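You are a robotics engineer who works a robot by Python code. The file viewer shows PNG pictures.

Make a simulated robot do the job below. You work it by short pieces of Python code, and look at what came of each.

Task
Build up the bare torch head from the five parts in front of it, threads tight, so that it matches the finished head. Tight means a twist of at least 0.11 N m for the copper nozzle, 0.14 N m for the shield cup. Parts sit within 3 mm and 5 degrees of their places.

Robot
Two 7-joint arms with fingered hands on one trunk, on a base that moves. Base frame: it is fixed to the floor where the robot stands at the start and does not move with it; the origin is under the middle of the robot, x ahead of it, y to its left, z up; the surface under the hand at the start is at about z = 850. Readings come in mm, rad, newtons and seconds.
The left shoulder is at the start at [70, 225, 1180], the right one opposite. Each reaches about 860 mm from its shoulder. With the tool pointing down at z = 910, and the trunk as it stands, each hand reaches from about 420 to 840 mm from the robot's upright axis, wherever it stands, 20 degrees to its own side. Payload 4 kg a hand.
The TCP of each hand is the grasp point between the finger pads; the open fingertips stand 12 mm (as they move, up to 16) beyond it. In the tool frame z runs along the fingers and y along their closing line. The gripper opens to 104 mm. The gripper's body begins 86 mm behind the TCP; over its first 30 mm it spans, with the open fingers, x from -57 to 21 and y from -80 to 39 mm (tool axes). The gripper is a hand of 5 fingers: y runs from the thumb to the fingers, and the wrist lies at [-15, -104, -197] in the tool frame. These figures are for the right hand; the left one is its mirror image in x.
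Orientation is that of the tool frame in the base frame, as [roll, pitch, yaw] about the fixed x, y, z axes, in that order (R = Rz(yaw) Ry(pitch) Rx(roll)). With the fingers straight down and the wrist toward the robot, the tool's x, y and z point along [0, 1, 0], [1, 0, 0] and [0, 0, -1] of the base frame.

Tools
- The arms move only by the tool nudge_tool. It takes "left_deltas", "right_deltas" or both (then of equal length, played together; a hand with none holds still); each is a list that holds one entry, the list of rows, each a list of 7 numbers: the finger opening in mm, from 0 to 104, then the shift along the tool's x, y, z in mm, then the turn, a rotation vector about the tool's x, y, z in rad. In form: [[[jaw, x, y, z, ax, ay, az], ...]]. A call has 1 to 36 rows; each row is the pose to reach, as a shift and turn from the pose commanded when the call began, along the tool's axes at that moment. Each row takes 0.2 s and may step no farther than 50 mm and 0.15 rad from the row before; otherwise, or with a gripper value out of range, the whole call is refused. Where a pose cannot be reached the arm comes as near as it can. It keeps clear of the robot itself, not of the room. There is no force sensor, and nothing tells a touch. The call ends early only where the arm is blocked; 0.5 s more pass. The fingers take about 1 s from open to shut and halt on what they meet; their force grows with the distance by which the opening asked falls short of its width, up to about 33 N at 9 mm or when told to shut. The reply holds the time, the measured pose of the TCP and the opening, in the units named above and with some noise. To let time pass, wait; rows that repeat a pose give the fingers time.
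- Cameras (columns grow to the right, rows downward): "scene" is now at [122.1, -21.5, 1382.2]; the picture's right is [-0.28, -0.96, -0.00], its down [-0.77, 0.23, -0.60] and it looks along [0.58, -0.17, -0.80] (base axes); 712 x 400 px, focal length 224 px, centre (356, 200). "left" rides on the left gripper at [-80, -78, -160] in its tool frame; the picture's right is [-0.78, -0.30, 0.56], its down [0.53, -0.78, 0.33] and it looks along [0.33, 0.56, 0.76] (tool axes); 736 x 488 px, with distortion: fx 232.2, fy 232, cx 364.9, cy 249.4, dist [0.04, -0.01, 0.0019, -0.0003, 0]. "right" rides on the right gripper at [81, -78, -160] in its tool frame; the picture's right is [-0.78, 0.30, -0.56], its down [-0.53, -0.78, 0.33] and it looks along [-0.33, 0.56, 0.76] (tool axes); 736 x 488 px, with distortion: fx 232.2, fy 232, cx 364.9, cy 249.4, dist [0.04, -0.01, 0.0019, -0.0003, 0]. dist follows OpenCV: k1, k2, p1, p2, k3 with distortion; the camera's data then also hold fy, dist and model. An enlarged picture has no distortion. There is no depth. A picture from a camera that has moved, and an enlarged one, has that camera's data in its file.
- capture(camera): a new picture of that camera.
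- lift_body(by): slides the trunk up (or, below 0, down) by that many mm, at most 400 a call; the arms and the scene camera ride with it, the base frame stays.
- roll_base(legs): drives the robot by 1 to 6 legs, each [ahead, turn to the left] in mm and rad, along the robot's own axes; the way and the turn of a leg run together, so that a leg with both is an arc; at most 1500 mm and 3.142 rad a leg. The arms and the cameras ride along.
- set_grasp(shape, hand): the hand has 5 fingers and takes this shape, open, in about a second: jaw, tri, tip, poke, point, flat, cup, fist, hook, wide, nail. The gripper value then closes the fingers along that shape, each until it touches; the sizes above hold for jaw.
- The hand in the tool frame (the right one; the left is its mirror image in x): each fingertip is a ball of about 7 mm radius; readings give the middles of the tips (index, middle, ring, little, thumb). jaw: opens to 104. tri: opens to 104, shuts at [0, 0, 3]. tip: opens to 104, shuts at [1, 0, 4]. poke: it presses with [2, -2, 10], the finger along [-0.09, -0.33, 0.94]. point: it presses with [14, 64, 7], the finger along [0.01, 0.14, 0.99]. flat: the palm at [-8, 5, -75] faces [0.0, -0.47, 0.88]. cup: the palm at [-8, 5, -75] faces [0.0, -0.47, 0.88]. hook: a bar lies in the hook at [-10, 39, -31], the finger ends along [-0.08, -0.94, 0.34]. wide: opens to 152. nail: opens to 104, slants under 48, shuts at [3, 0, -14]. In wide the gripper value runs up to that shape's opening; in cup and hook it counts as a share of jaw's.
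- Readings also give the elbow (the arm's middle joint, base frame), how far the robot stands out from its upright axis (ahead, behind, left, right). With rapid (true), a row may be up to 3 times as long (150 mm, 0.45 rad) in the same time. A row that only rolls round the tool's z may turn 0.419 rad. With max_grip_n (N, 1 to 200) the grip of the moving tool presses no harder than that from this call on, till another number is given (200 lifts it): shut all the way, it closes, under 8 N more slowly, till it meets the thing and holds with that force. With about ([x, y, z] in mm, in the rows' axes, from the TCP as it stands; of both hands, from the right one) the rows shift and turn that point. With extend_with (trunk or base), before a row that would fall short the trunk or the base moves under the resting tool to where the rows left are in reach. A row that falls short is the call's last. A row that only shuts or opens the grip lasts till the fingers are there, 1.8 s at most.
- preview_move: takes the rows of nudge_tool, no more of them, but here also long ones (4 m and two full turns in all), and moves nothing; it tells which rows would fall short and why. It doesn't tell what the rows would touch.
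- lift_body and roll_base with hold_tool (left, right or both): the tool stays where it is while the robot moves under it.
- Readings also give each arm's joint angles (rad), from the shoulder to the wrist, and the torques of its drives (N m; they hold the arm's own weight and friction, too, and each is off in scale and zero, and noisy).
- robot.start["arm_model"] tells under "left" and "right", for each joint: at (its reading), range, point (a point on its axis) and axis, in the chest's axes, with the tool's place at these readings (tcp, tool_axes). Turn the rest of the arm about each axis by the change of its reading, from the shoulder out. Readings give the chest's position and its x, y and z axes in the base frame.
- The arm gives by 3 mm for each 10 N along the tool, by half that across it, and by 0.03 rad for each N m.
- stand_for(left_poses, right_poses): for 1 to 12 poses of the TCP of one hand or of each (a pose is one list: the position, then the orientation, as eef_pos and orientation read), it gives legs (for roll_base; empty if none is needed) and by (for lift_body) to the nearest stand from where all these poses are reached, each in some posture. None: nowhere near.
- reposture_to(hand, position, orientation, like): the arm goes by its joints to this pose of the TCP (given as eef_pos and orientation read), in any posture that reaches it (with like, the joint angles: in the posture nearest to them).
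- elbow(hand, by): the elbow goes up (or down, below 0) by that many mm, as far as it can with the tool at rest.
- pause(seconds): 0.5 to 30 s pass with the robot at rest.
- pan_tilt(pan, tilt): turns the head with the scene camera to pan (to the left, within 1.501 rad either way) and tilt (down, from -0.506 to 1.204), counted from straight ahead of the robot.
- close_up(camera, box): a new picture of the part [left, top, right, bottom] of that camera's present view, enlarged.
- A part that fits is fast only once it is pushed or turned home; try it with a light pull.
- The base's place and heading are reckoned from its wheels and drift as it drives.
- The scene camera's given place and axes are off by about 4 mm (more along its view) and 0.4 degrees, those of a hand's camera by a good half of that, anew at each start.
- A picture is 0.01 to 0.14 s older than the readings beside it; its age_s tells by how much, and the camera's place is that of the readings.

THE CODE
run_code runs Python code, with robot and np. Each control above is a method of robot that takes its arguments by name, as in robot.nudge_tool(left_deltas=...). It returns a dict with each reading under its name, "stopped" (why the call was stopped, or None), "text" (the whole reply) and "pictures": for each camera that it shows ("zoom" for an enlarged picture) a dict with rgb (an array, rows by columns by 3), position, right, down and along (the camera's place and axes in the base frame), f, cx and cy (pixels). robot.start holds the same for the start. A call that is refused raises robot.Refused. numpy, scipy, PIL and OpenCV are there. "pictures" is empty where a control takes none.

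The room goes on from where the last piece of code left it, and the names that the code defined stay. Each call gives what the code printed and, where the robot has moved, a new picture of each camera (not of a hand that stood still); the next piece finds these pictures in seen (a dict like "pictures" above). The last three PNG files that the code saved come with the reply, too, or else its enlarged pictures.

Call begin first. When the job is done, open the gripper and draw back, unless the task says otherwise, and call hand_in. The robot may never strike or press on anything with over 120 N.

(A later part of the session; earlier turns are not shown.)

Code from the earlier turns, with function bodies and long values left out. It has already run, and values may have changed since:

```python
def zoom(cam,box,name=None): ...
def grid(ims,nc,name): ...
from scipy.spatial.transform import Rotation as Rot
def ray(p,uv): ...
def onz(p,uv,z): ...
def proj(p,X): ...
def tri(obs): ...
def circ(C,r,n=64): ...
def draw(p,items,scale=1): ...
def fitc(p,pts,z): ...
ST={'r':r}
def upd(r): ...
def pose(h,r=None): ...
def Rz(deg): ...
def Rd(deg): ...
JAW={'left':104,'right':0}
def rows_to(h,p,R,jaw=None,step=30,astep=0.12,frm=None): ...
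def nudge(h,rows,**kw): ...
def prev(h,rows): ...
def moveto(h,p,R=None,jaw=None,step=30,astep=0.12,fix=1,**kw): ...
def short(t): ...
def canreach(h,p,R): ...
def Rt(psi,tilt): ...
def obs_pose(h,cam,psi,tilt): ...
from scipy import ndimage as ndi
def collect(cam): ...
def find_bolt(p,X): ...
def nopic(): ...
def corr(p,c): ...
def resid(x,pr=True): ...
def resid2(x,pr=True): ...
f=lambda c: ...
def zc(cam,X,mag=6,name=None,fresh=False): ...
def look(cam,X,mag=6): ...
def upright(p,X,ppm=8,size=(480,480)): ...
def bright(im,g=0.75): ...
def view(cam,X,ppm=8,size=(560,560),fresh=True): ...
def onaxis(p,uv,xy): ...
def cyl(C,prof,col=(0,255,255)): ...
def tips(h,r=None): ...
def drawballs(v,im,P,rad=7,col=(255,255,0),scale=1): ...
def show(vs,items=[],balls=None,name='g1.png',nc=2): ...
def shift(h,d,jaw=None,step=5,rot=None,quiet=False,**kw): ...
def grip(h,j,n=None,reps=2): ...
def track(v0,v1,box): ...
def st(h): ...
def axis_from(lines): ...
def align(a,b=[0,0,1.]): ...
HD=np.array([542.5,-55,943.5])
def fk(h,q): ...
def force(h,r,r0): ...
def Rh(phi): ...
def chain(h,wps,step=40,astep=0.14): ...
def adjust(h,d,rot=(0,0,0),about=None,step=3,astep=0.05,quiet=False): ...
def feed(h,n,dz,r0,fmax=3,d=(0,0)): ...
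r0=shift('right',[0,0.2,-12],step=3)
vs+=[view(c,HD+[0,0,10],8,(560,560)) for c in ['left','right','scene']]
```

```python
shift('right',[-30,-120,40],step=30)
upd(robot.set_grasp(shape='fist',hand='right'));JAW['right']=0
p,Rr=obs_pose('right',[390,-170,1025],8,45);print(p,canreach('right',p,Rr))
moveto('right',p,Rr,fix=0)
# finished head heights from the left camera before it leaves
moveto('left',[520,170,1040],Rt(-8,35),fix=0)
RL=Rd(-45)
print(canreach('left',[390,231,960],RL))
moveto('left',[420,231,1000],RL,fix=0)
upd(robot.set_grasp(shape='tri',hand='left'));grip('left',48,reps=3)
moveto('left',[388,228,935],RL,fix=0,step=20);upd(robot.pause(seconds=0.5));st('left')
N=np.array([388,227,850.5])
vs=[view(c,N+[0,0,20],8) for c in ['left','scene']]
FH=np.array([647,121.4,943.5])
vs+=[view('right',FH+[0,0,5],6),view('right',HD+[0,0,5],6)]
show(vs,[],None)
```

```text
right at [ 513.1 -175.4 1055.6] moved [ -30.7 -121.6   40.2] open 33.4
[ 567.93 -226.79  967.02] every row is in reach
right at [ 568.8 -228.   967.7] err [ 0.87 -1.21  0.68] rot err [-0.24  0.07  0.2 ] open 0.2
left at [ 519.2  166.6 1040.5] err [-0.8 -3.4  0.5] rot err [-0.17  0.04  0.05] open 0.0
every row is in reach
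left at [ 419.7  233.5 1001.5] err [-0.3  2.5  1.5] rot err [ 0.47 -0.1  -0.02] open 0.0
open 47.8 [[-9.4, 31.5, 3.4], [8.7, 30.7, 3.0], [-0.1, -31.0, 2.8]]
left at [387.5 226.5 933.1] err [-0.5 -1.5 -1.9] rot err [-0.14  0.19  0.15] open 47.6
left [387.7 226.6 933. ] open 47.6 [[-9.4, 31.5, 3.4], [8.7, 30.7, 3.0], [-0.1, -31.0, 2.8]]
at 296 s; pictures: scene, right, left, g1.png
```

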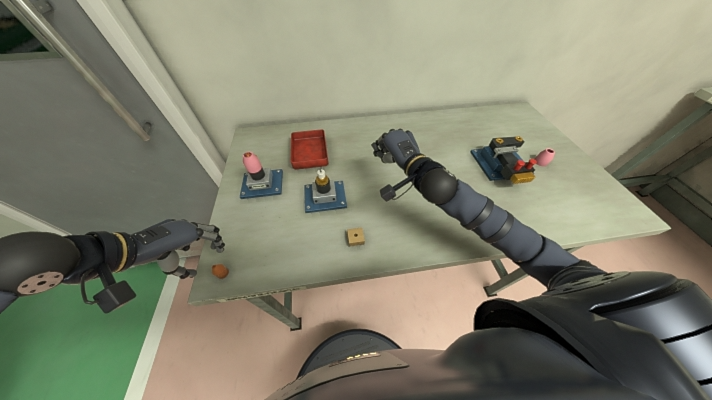

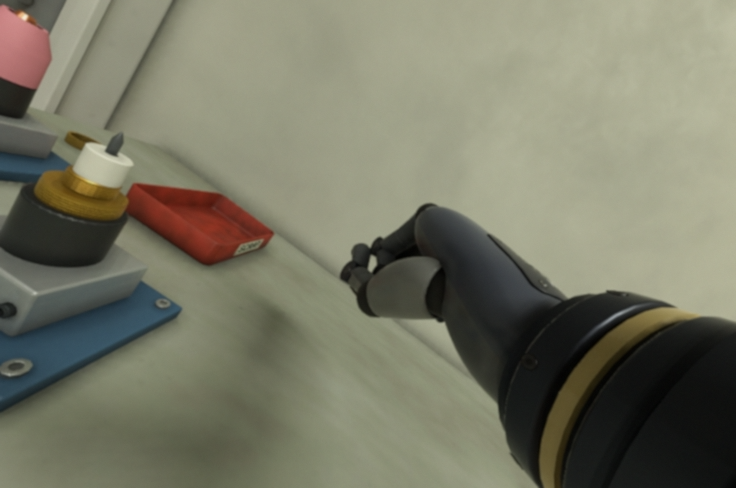

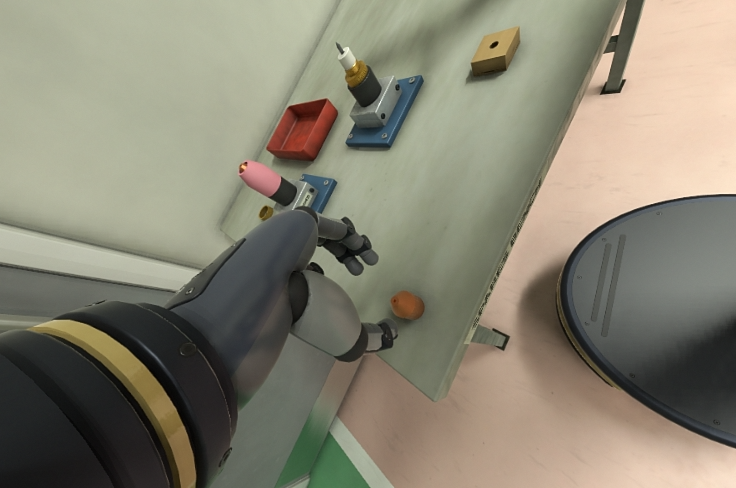

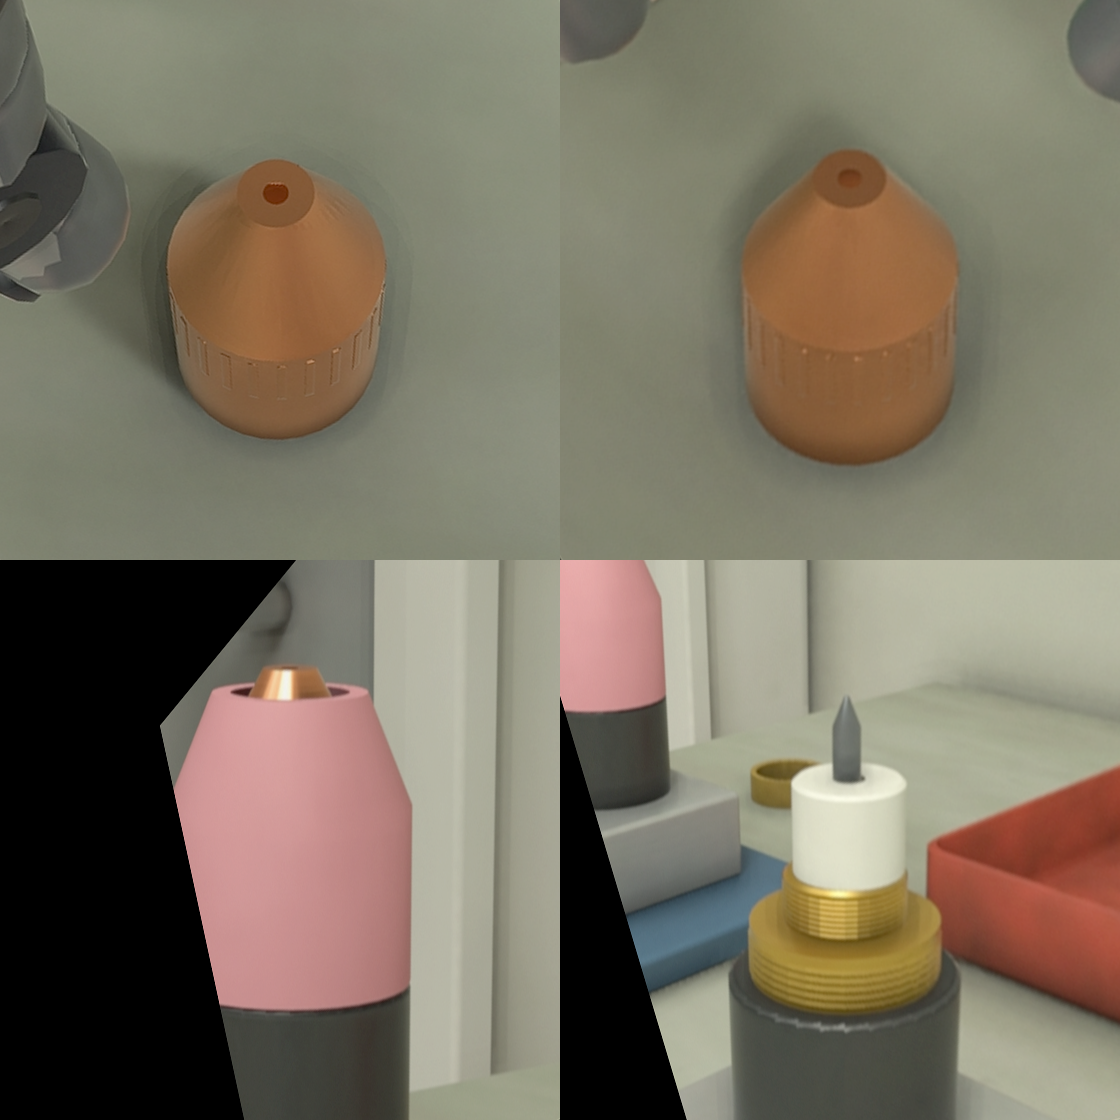

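```python
nt,res=tri([(vs[0],(276,193)),(vs[1],(290,178))]);print('noz top',nt,res)
print('fin noz top',onaxis(vs[2],(290,108),FH),'cup top',onaxis(vs[2],(290,132),FH),'cup shoulder',onaxis(vs[2],(290,243),FH),'cup bottom',onaxis(vs[2],(290,425),FH))
print('pin tip',onaxis(vs[3],(286,136),HD),'white top',onaxis(vs[3],(289,221),HD),'boss top',onaxis(vs[3],(285,311),HD),'shoulder',onaxis(vs[3],(285,362),HD),'body',onaxis(vs[3],(285,420),HD))
N=np.array([nt[0],nt[1],850.5])
show(vs[:2],cyl(N,[(0,13.3),(24,13.3),(nt[2]-850.5,4.4)]))
```

```text
noz top [390.31 227.5  889.09] [0.01, 0.01]
fin noz top [648.23 120.31 977.29] cup top [648.23 120.31 973.32] cup shoulder [648.24 120.3  954.76] cup bottom [648.26 120.28 923.61]
pin tip [543.08 -55.76 973.12] white top [543.38 -56.18 958.85] boss top [543.01 -55.67 942.91] shoulder [543.01 -55.68 933.48] body [543.02 -55.7  922.37]
at 296 s; pictures: g1.png
```

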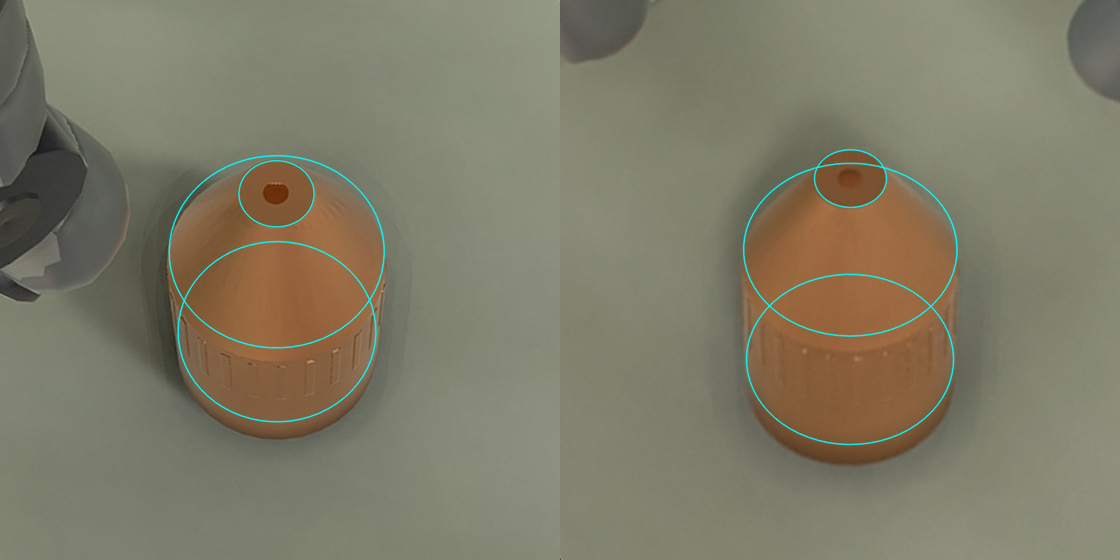

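```python
a=onz(vs[0],(276,193),893.4);b=onz(vs[1],(290,178),893.4);print(a,b)
N=np.array([*(a+b)[:2]/2,850.2])
tgt=N+[0,0,21.5]-RL@[0,0.3,0]
moveto('left',tgt,RL,fix=0,step=8);upd(robot.pause(seconds=0.5));st('left')
vs=[view(c,N+[0,0,20],7) for c in ['left','scene']]
show(vs,cyl(N,[(0,13.3),(25,13.3),(43.2,4.4)]),'left')
```

```text
[387.99 227.46 893.4 ] [387.96 225.29 893.4 ]
left at [388.5 226.8 870.6] err [ 0.74  0.21 -1.1 ] rot err [-0.02  0.06 -0.31] open 47.6
left [388.5 226.9 870.8] open 47.6 [[-9.4, 31.5, 3.4], [8.7, 30.7, 3.0], [-0.1, -31.0, 2.8]]
at 299 s; pictures: scene, left, g1.png
```

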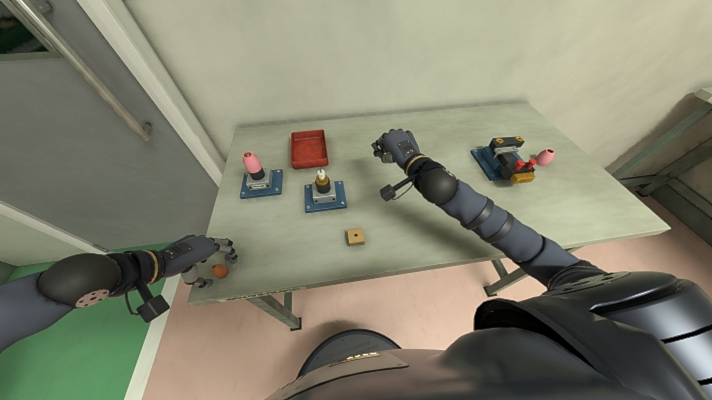

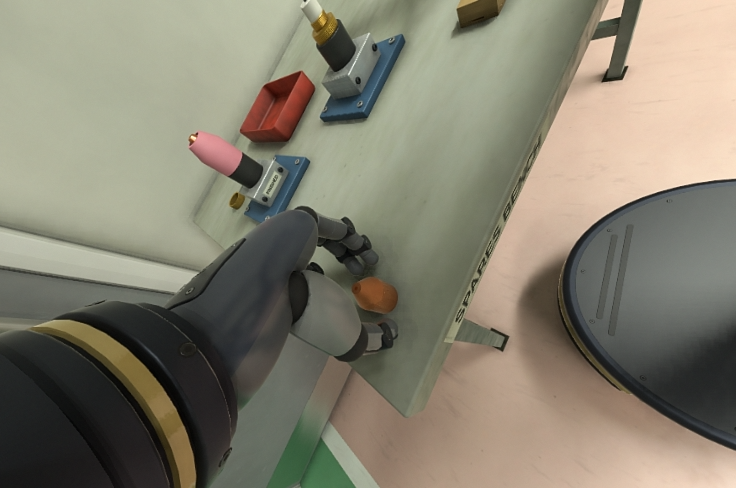

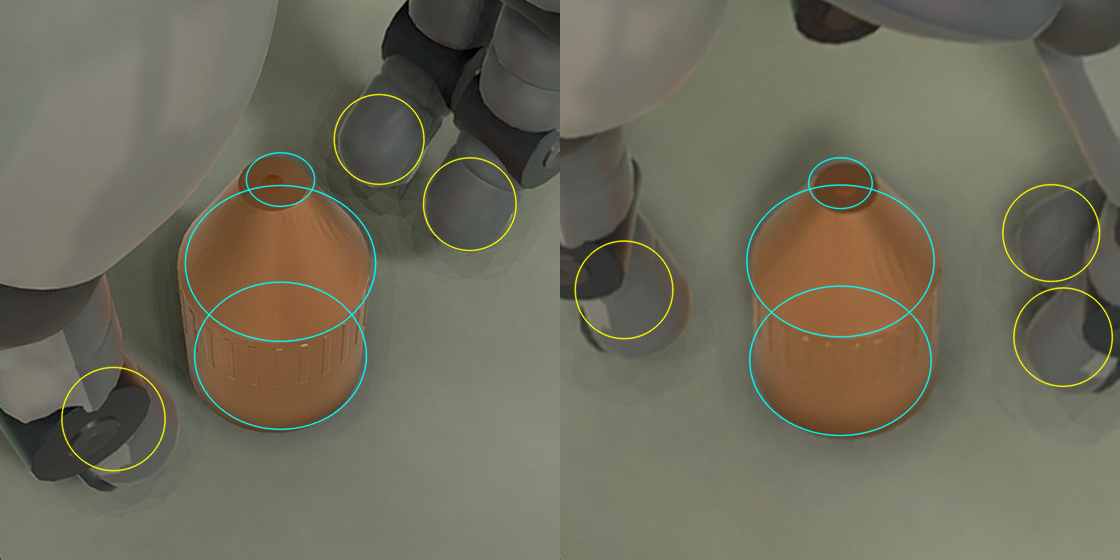

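```python
shift('left',RL@[-0.3,-1.3,0]);r0=ST['r']
grip('left',0,7,1);r=upd(robot.pause(seconds=0.7));st('left');print(force('left',r,r0))
vs=[view(c,N+[0,0,20],7) for c in ['left','scene']]
shift('left',[0,0,8],step=4);upd(robot.pause(seconds=3));st('left')
vs+=[view(c,N+[0,0,28],7) for c in ['left','scene']]
show(vs,[],None)
```

```text
left at [386.2 225.8 871.7] moved [-2.3 -1.1  0.9] open 47.6
open 21.7 [[-8.4, 17.6, 4.2], [9.4, 17.5, 3.6], [0.1, -19.3, 3.1]]
left [386.3 225.6 871.8] open 20.5 [[-9.0, 15.7, 4.0], [9.0, 17.1, 3.8], [0.1, -19.3, 3.1]]
[-1.46  0.97  3.2 ]
left at [386.6 228.5 880.9] moved [0.3 2.9 9.1] open 19.4
left [386.8 228.6 881.1] open 19.4 [[-8.2, 16.2, 4.2], [9.0, 17.1, 3.8], [0.5, -18.1, 3.1]]
at 306 s; pictures: scene, left, g1.png
```

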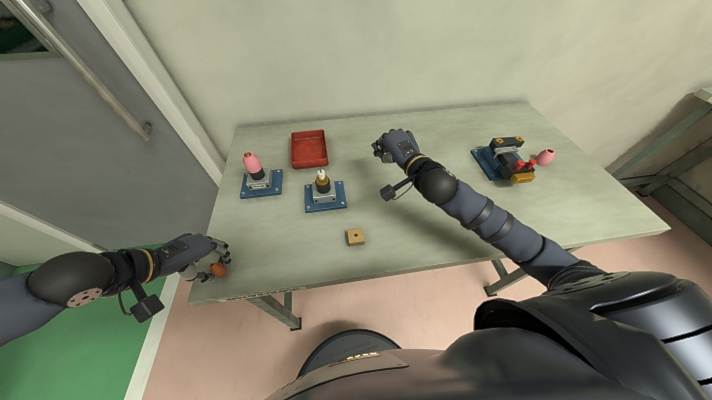

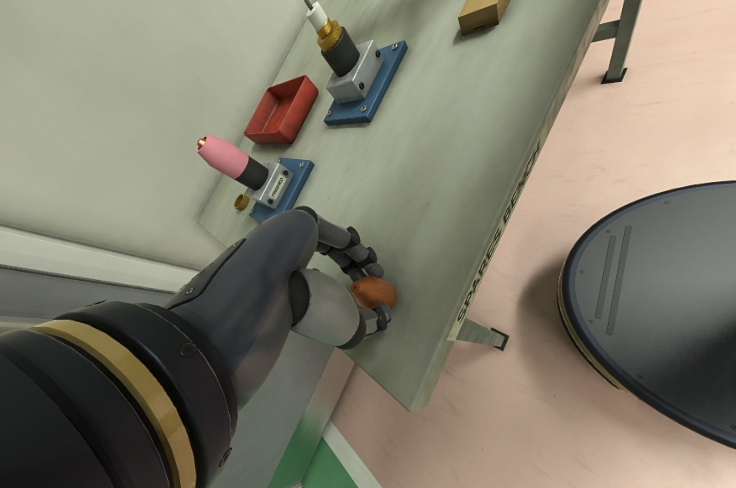

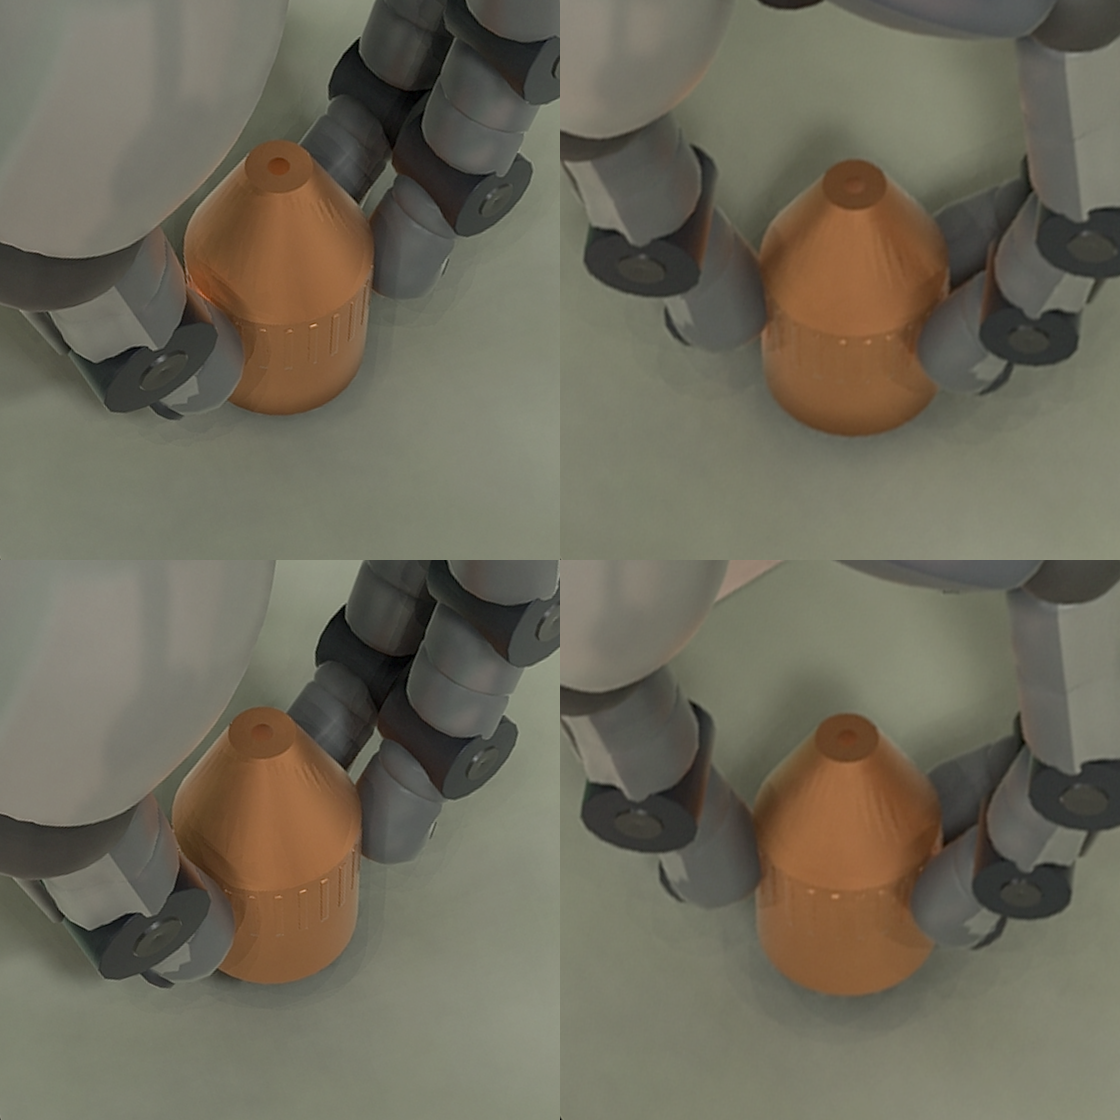

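```python
RL=Rd(-50)
tgt=HD+[0,0,58.5]-RL@[0,0.5,0]
rows=chain('left',[([392,222,930],RL),([440,140,1020],RL),(tgt+[0,0,15],RL)],step=25);print(short(prev('left',rows)['text']))
nudge('left',rows)
moveto('left',tgt,RL,fix=0,step=5);st('left')
vs=[view(c,HD+[0,0,35],7,(560,760)) for c in ['right','left','scene']]
show(vs,[],None,nc=3)
```

```text
every row is in reach
left at [ 540.8  -54.5 1001. ] err [-1.38  0.12 -1.  ] rot err [ 0.01 -0.07 -0.01] open 19.8
left [ 540.8  -54.5 1001. ] open 19.8 [[-8.2, 16.2, 4.2], [8.9, 17.5, 3.3], [0.5, -18.1, 3.1]]
at 311 s; pictures: scene, left, g1.png
```

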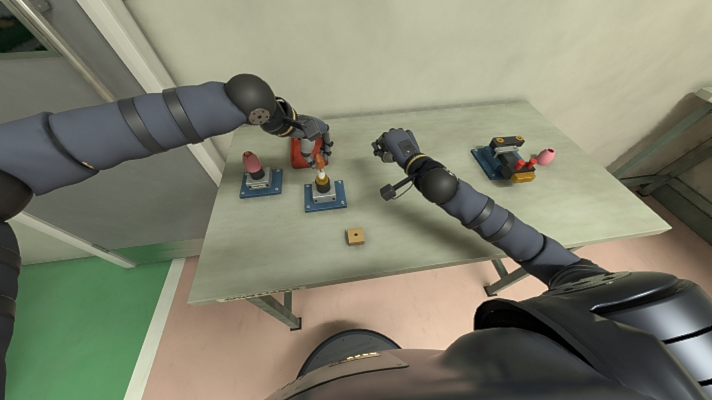

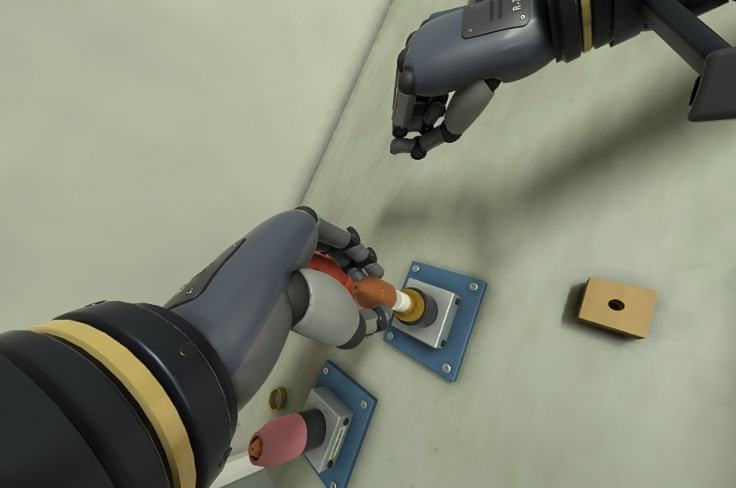

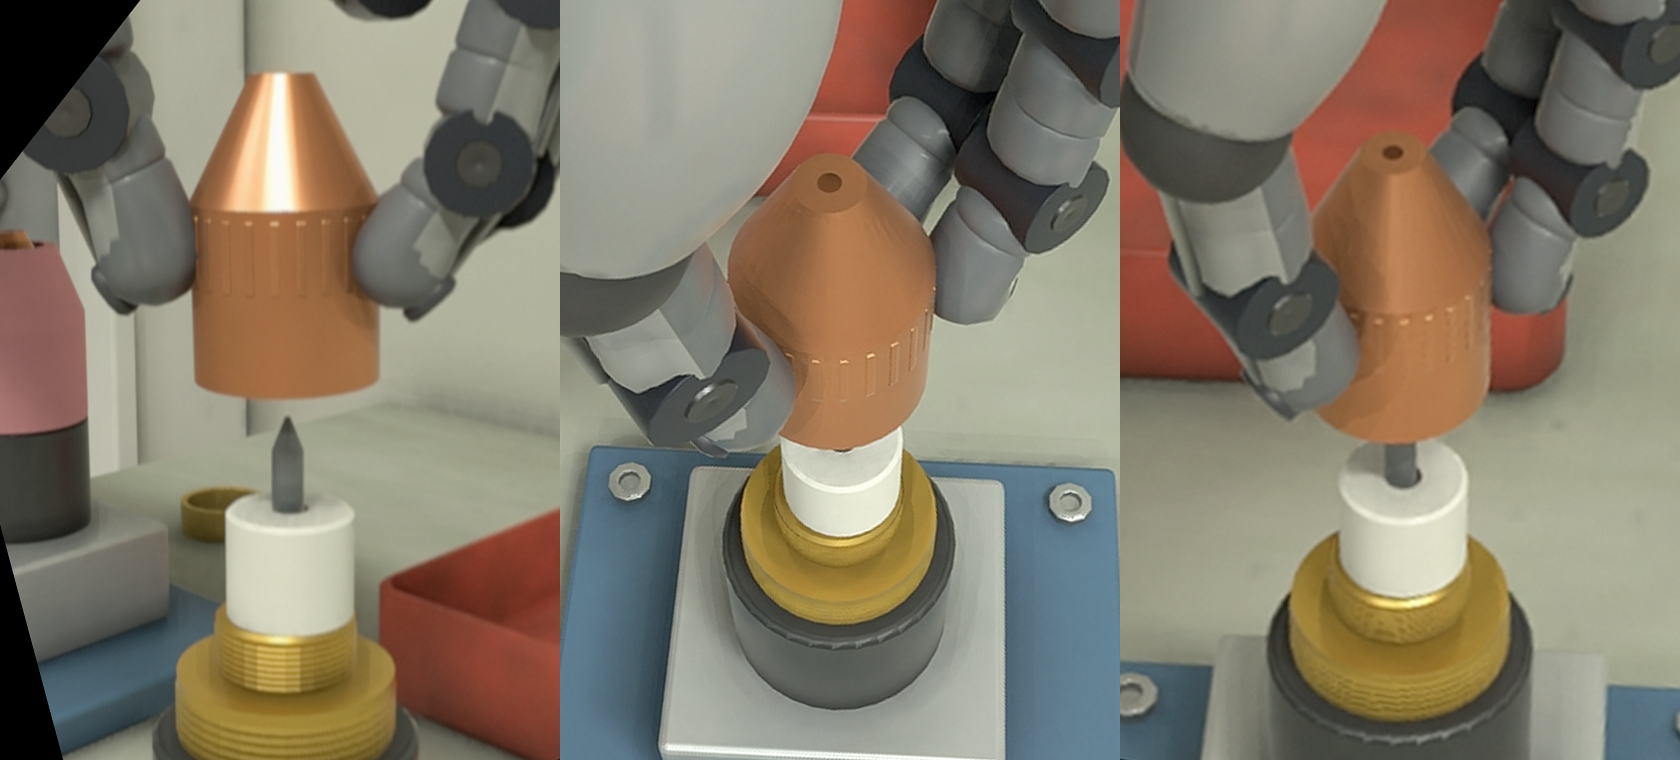

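```python
r0=adjust('left',[-0.7,-0.35,-16],[1.2,-0.3,0],HD+[0,0,36],step=3)
ok=feed('left',6,2.5,r0,3)
vs=[view(c,HD+[0,0,18],8,(560,700)) for c in ['right','left','scene']]
show(vs,[],None,nc=3)
```

```text
left [542.  -55.4 985.7] open 20.3 [[-9.0, 16.3, 4.2], [9.0, 17.7, 4.2], [0.9, -18.0, 3.8]]
[542.1 -55.6 982.2] F [-0.19  0.5   0.87]
[541.5 -55.4 980.5] F [ 0.14 -0.02 -0.02]
[541.6 -55.5 976.7] F [0.16 0.17 0.18]
[542.1 -55.7 975.1] F [-0.04  0.2   0.24]
[541.3 -54.6 971.9] F [-0.01 -0.13  0.2 ]
[541.8 -54.  969.2] F [0.06 0.29 0.61]
at 316 s; pictures: scene, left, g1.png
```

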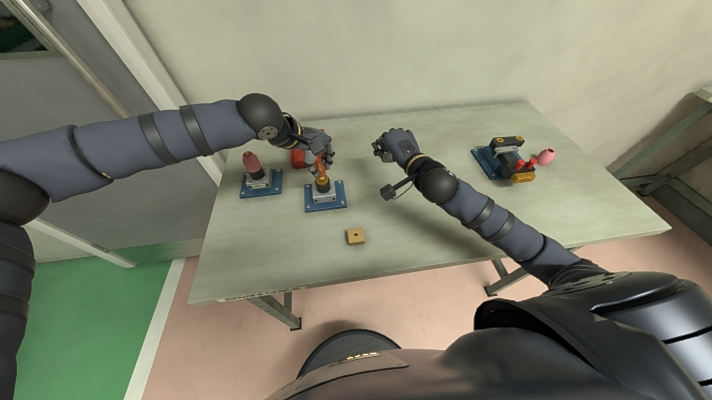

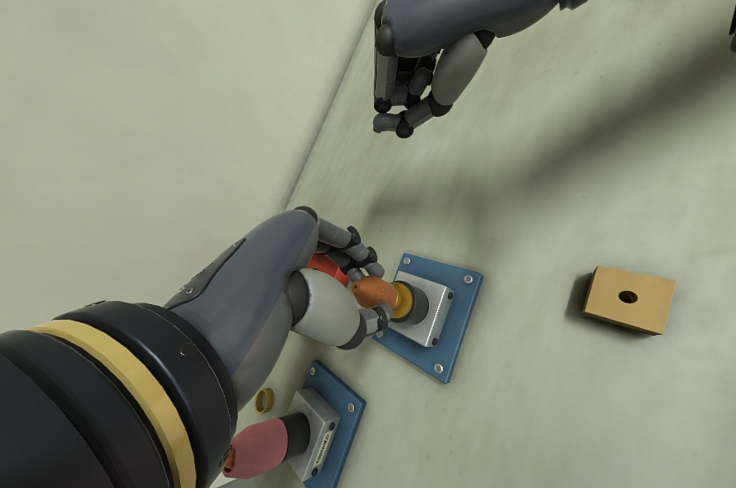

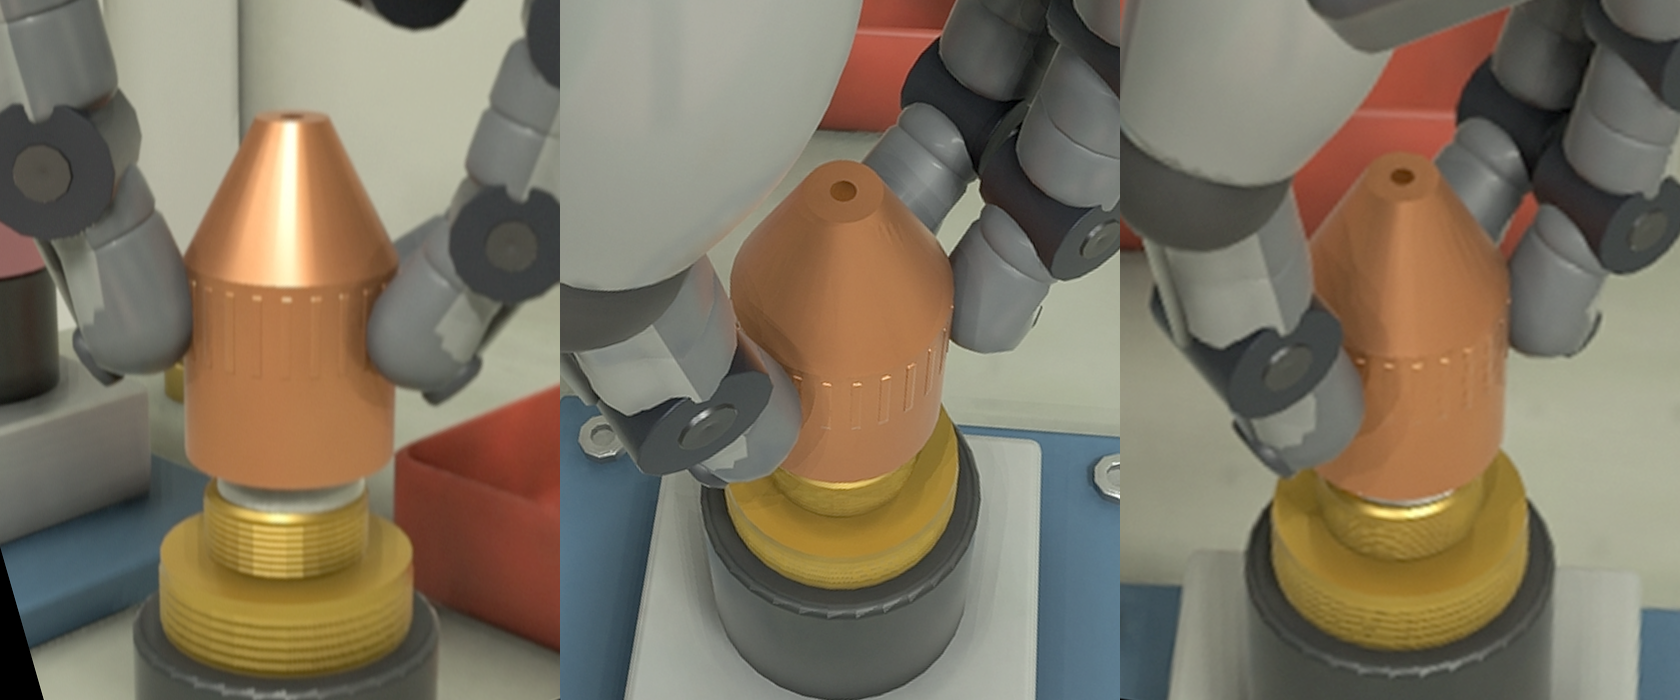

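```python
ok=feed('left',10,1.2,r0,3,(-0.55,0.2))
vs=[view(c,HD+[0,0,12],8,(560,700)) for c in ['right','left','scene']]
show(vs,[],None,nc=3)
```

```text
[540.1 -54.2 968.2] F [ 0.7  -0.62 -0.65]
[540.6 -54.4 967.9] F [-0.19  0.63  1.14]
[540.6 -54.1 965.8] F [ 0.53 -0.54 -0.52]
[541.3 -54.5 963.8] F [-0.14  0.07 -0.1 ]
[540.6 -55.4 964.6] F [-0.52  0.92  1.09]
[541.3 -54.7 962.8] F [-0.29  0.18  0.61]
[541.6 -54.  960.5] F [-0.39  0.76  0.98]
[540.6 -55.5 960. ] F [ 0.25 -0.21 -0.13]
[541.5 -55.7 959.3] F [-0.11  0.41  0.67]
[541.5 -55.8 958.9] F [-0.06  0.34  2.63]
at 321 s; pictures: scene, left, g1.png
```

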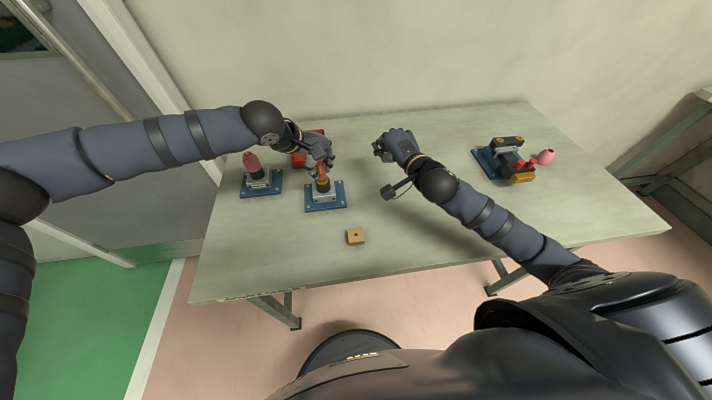

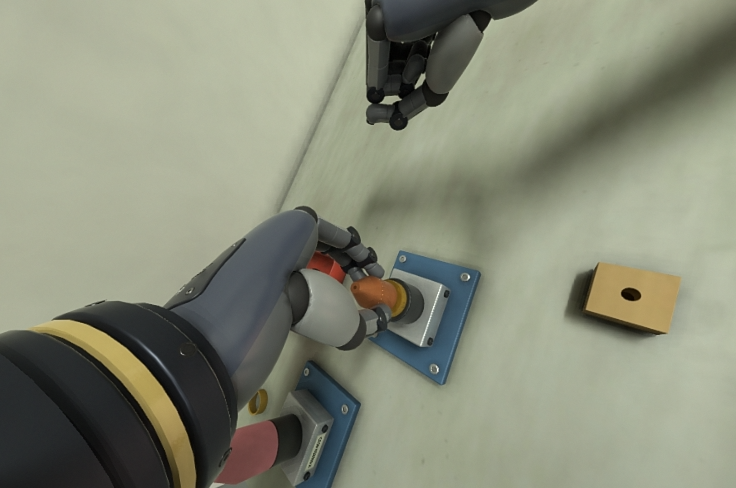

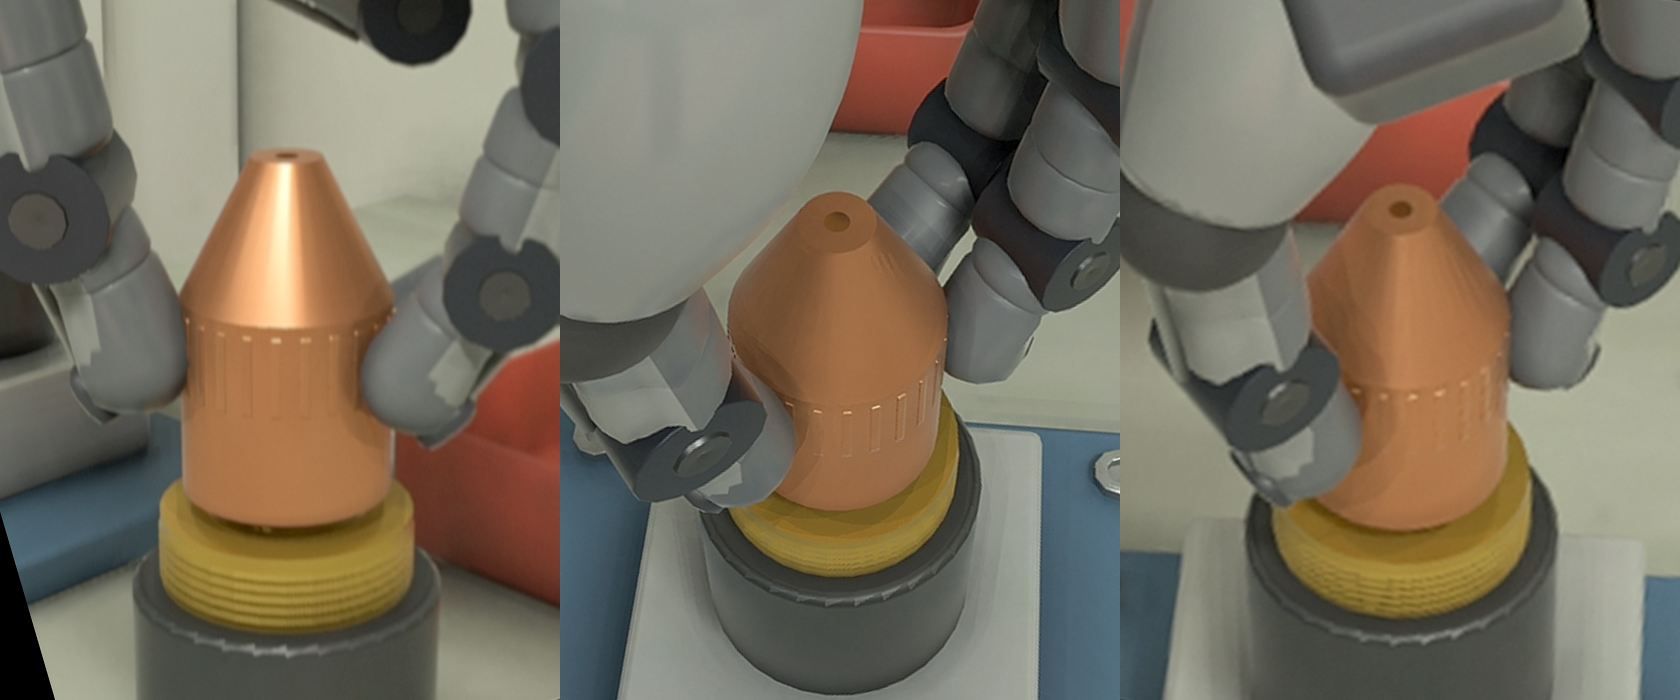

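```python
print(onaxis(vs[0],(286,156),HD))
SIG6=np.array([.3,.3,.25,.25,.04,.03,.03])
def wrench(h,r,r0):
    J=fk(h,r[h+'_joint angles'])[2]; dt=np.array(r[h+'_joint torques'])-np.array(r0[h+'_joint torques'])
    A=np.vstack([J.T/SIG6[:,None],np.diag([0,0,0,1/0.05,1/0.05,0])])
    return -np.linalg.lstsq(A,np.r_[dt/SIG6,np.zeros(6)],rcond=None)[0]
def psi(h): 
    R_=pose(h)[1];return np.degrees(np.arctan2(R_[1,1],R_[0,1]))
def turn_rows(h,deg,dz=0,c=(0,0),jaw=None,dstep=8):
    n=int(np.ceil(abs(deg)/dstep));j=JAW[h] if jaw is None else jaw;rows=[]
    R_=pose(h)[1];ax=R_.T@[0,0,1.];c=np.array([c[0],c[1],0.])
    for k in range(1,n+1):
        w=ax*np.radians(deg)*k/n;Q=Rot.from_rotvec(w).as_matrix()
        rows.append([j,*(c-Q@c+ax*dz*k/n),*w])
    return rows
print(short(prev('left',turn_rows('left',-110))['text']))
def ztop(X0=977):
    v=view('right',[HD[0],HD[1],X0],12,(300,240));return v
ref=view('right',HD+[0,0,12],8,(560,700))
LOG=[]
for k in range(6):
    r=nudge('left',turn_rows('left',-15,-0.1,(0,0.8)))
    v=view('right',HD+[0,0,12],8,(560,700));t,m=track(ref,v,(235,135,340,200))
    print(round(psi('left'),1),pose('left')[0],'top moved',t/8,np.array(r['left_joint torques']),np.array(r['left_fingertips'])[[0,1,4]].tolist())
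    if r['stopped']:break
vs=[view(c,HD+[0,0,12],8,(560,700)) for c in ['right','left','scene']]
show(vs,[],None,nc=3)
```

```text
[542.93 -55.57 980.16]
every row is in reach
-64.9 [542.  -54.7 958.4] top moved [-0.03 -0.04] [15.62  0.04  8.47  0.04  0.03  0.54 -0.05] [[-9.0, 16.3, 4.2], [8.9, 17.2, 3.2], [-1.1, -17.9, 3.2]]
-80.1 [542.2 -54.6 957.9] top moved [-0.12  0.01] [15.68 -1.1   7.99  0.41  0.24  0.51 -0.02] [[-9.0, 16.3, 4.2], [8.9, 17.2, 3.2], [-1.1, -17.9, 3.2]]
-95.0 [541.7 -53.7 958.3] top moved [0.  0.1] [16.15 -0.95  7.84  0.99  0.36  0.75 -0.08] [[-8.0, 15.5, 3.7], [8.9, 17.2, 3.2], [-0.1, -18.4, 3.2]]
-110.0 [541.7 -53.5 957.9] top moved [-2.93  0.98] [16.14 -1.34  7.04  0.89  0.52  0.49 -0.08] [[-7.8, 16.1, 3.0], [8.9, 17.2, 3.2], [0.3, -18.9, 2.2]]
-125.0 [542.  -53.4 958. ] top moved [-20.51  50.94] [16.97 -1.17  7.04  1.36  0.65  0.4  -0.09] [[-7.8, 16.1, 3.0], [8.9, 17.2, 3.2], [0.3, -18.9, 2.2]]
-140.1 [541.8 -53.3 958.1] top moved [-1.67  0.37] [17.47 -1.78  6.24  1.1   0.74  0.15 -0.08] [[-7.8, 16.1, 3.0], [8.9, 17.2, 3.2], [0.3, -18.9, 2.2]]
at 325 s; pictures: scene, left, g1.png
```

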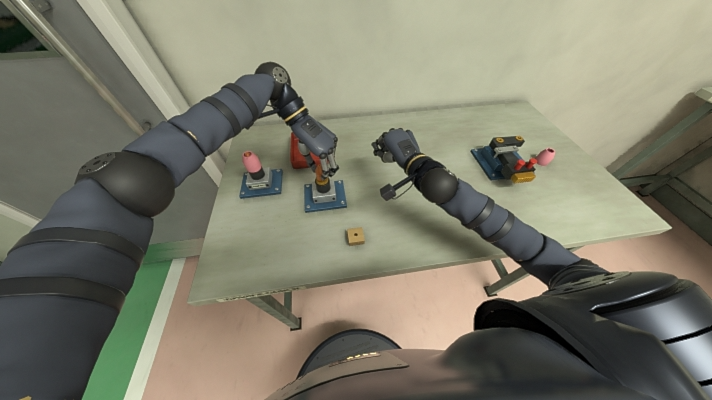

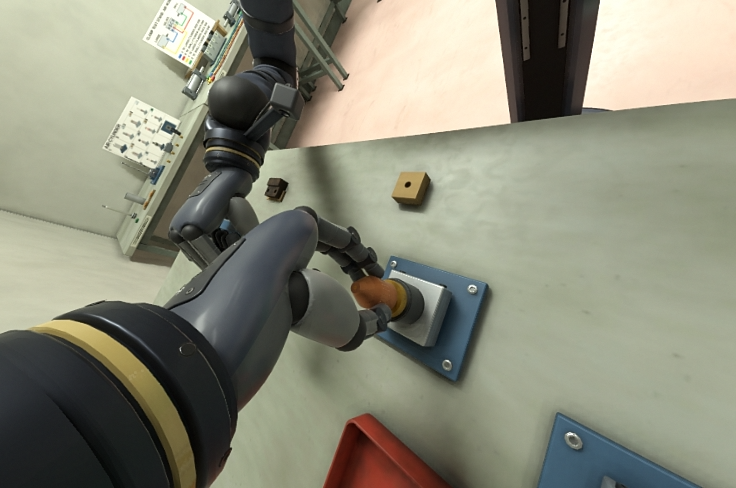

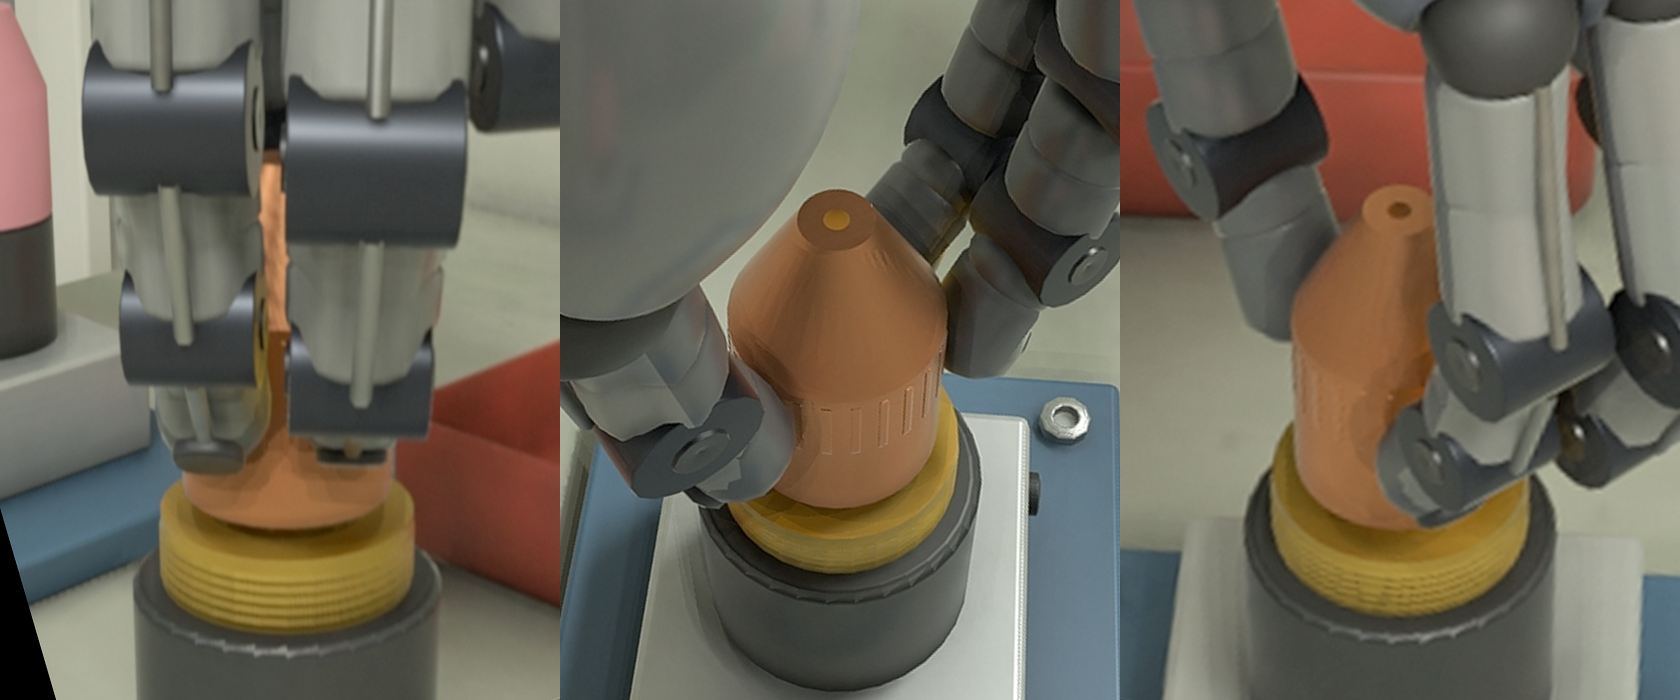

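```python
def avg(h,n=4):
    rs=[robot.pause(seconds=0.5) for i in range(n)];upd(rs[-1]);r=dict(rs[-1])
    r[h+'_joint torques']=np.mean([x[h+'_joint torques'] for x in rs],0);return r
def edge_y(v,x0=270,x1=304,y0=500,y1=560):
    im=v['rgb'][y0:y1,x0:x1].astype(float).mean(1);g=im[:,0]-im[:,1]+0.5*im[:,0]
    d=ndi.gaussian_filter1d(g,1.0,order=1);i=int(np.argmin(d[2:-2]))+2
    return y0+i+0.5*(d[i-1]-d[i+1])/(d[i-1]-2*d[i]+d[i+1])
def nz(): return (edge_y(view('right',HD+[0,0,12],8,(560,700)))-e0)/8/0.92
e0=edge_y(ref);print(e0,nz())
ra=avg('left');grip('left',42,reps=3);rb=avg('left');print('wrench',wrench('left',ra,rb),'sunk',nz())
print(short(prev('left',turn_rows('left',170,0,(0,0.8)))['text']))
nudge('left',turn_rows('left',160,0,(0,0.8)));st('left');print(psi('left'),nz())
vs=[view(c,HD+[0,0,12],7,(560,600)) for c in ['right','left','scene']]
show(vs,[],'left',nc=3)
```

```text
525.9431989954077 0.3209965626645946
open 42.5 [[-9.1, 28.5, 4.3], [8.9, 27.5, 4.4], [-0.4, -28.8, 2.9]]
wrench [-0.36  1.38  1.04  0.01  0.    0.  ] sunk 0.2974429350034746
every row is in reach
left [540.7 -55.7 958.1] open 42.5 [[-9.1, 28.5, 4.3], [8.9, 27.5, 4.4], [-0.4, -28.8, 2.9]]
20.065769678234282 0.16240273225434665
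at 335 s; pictures: scene, left, g1.png
```

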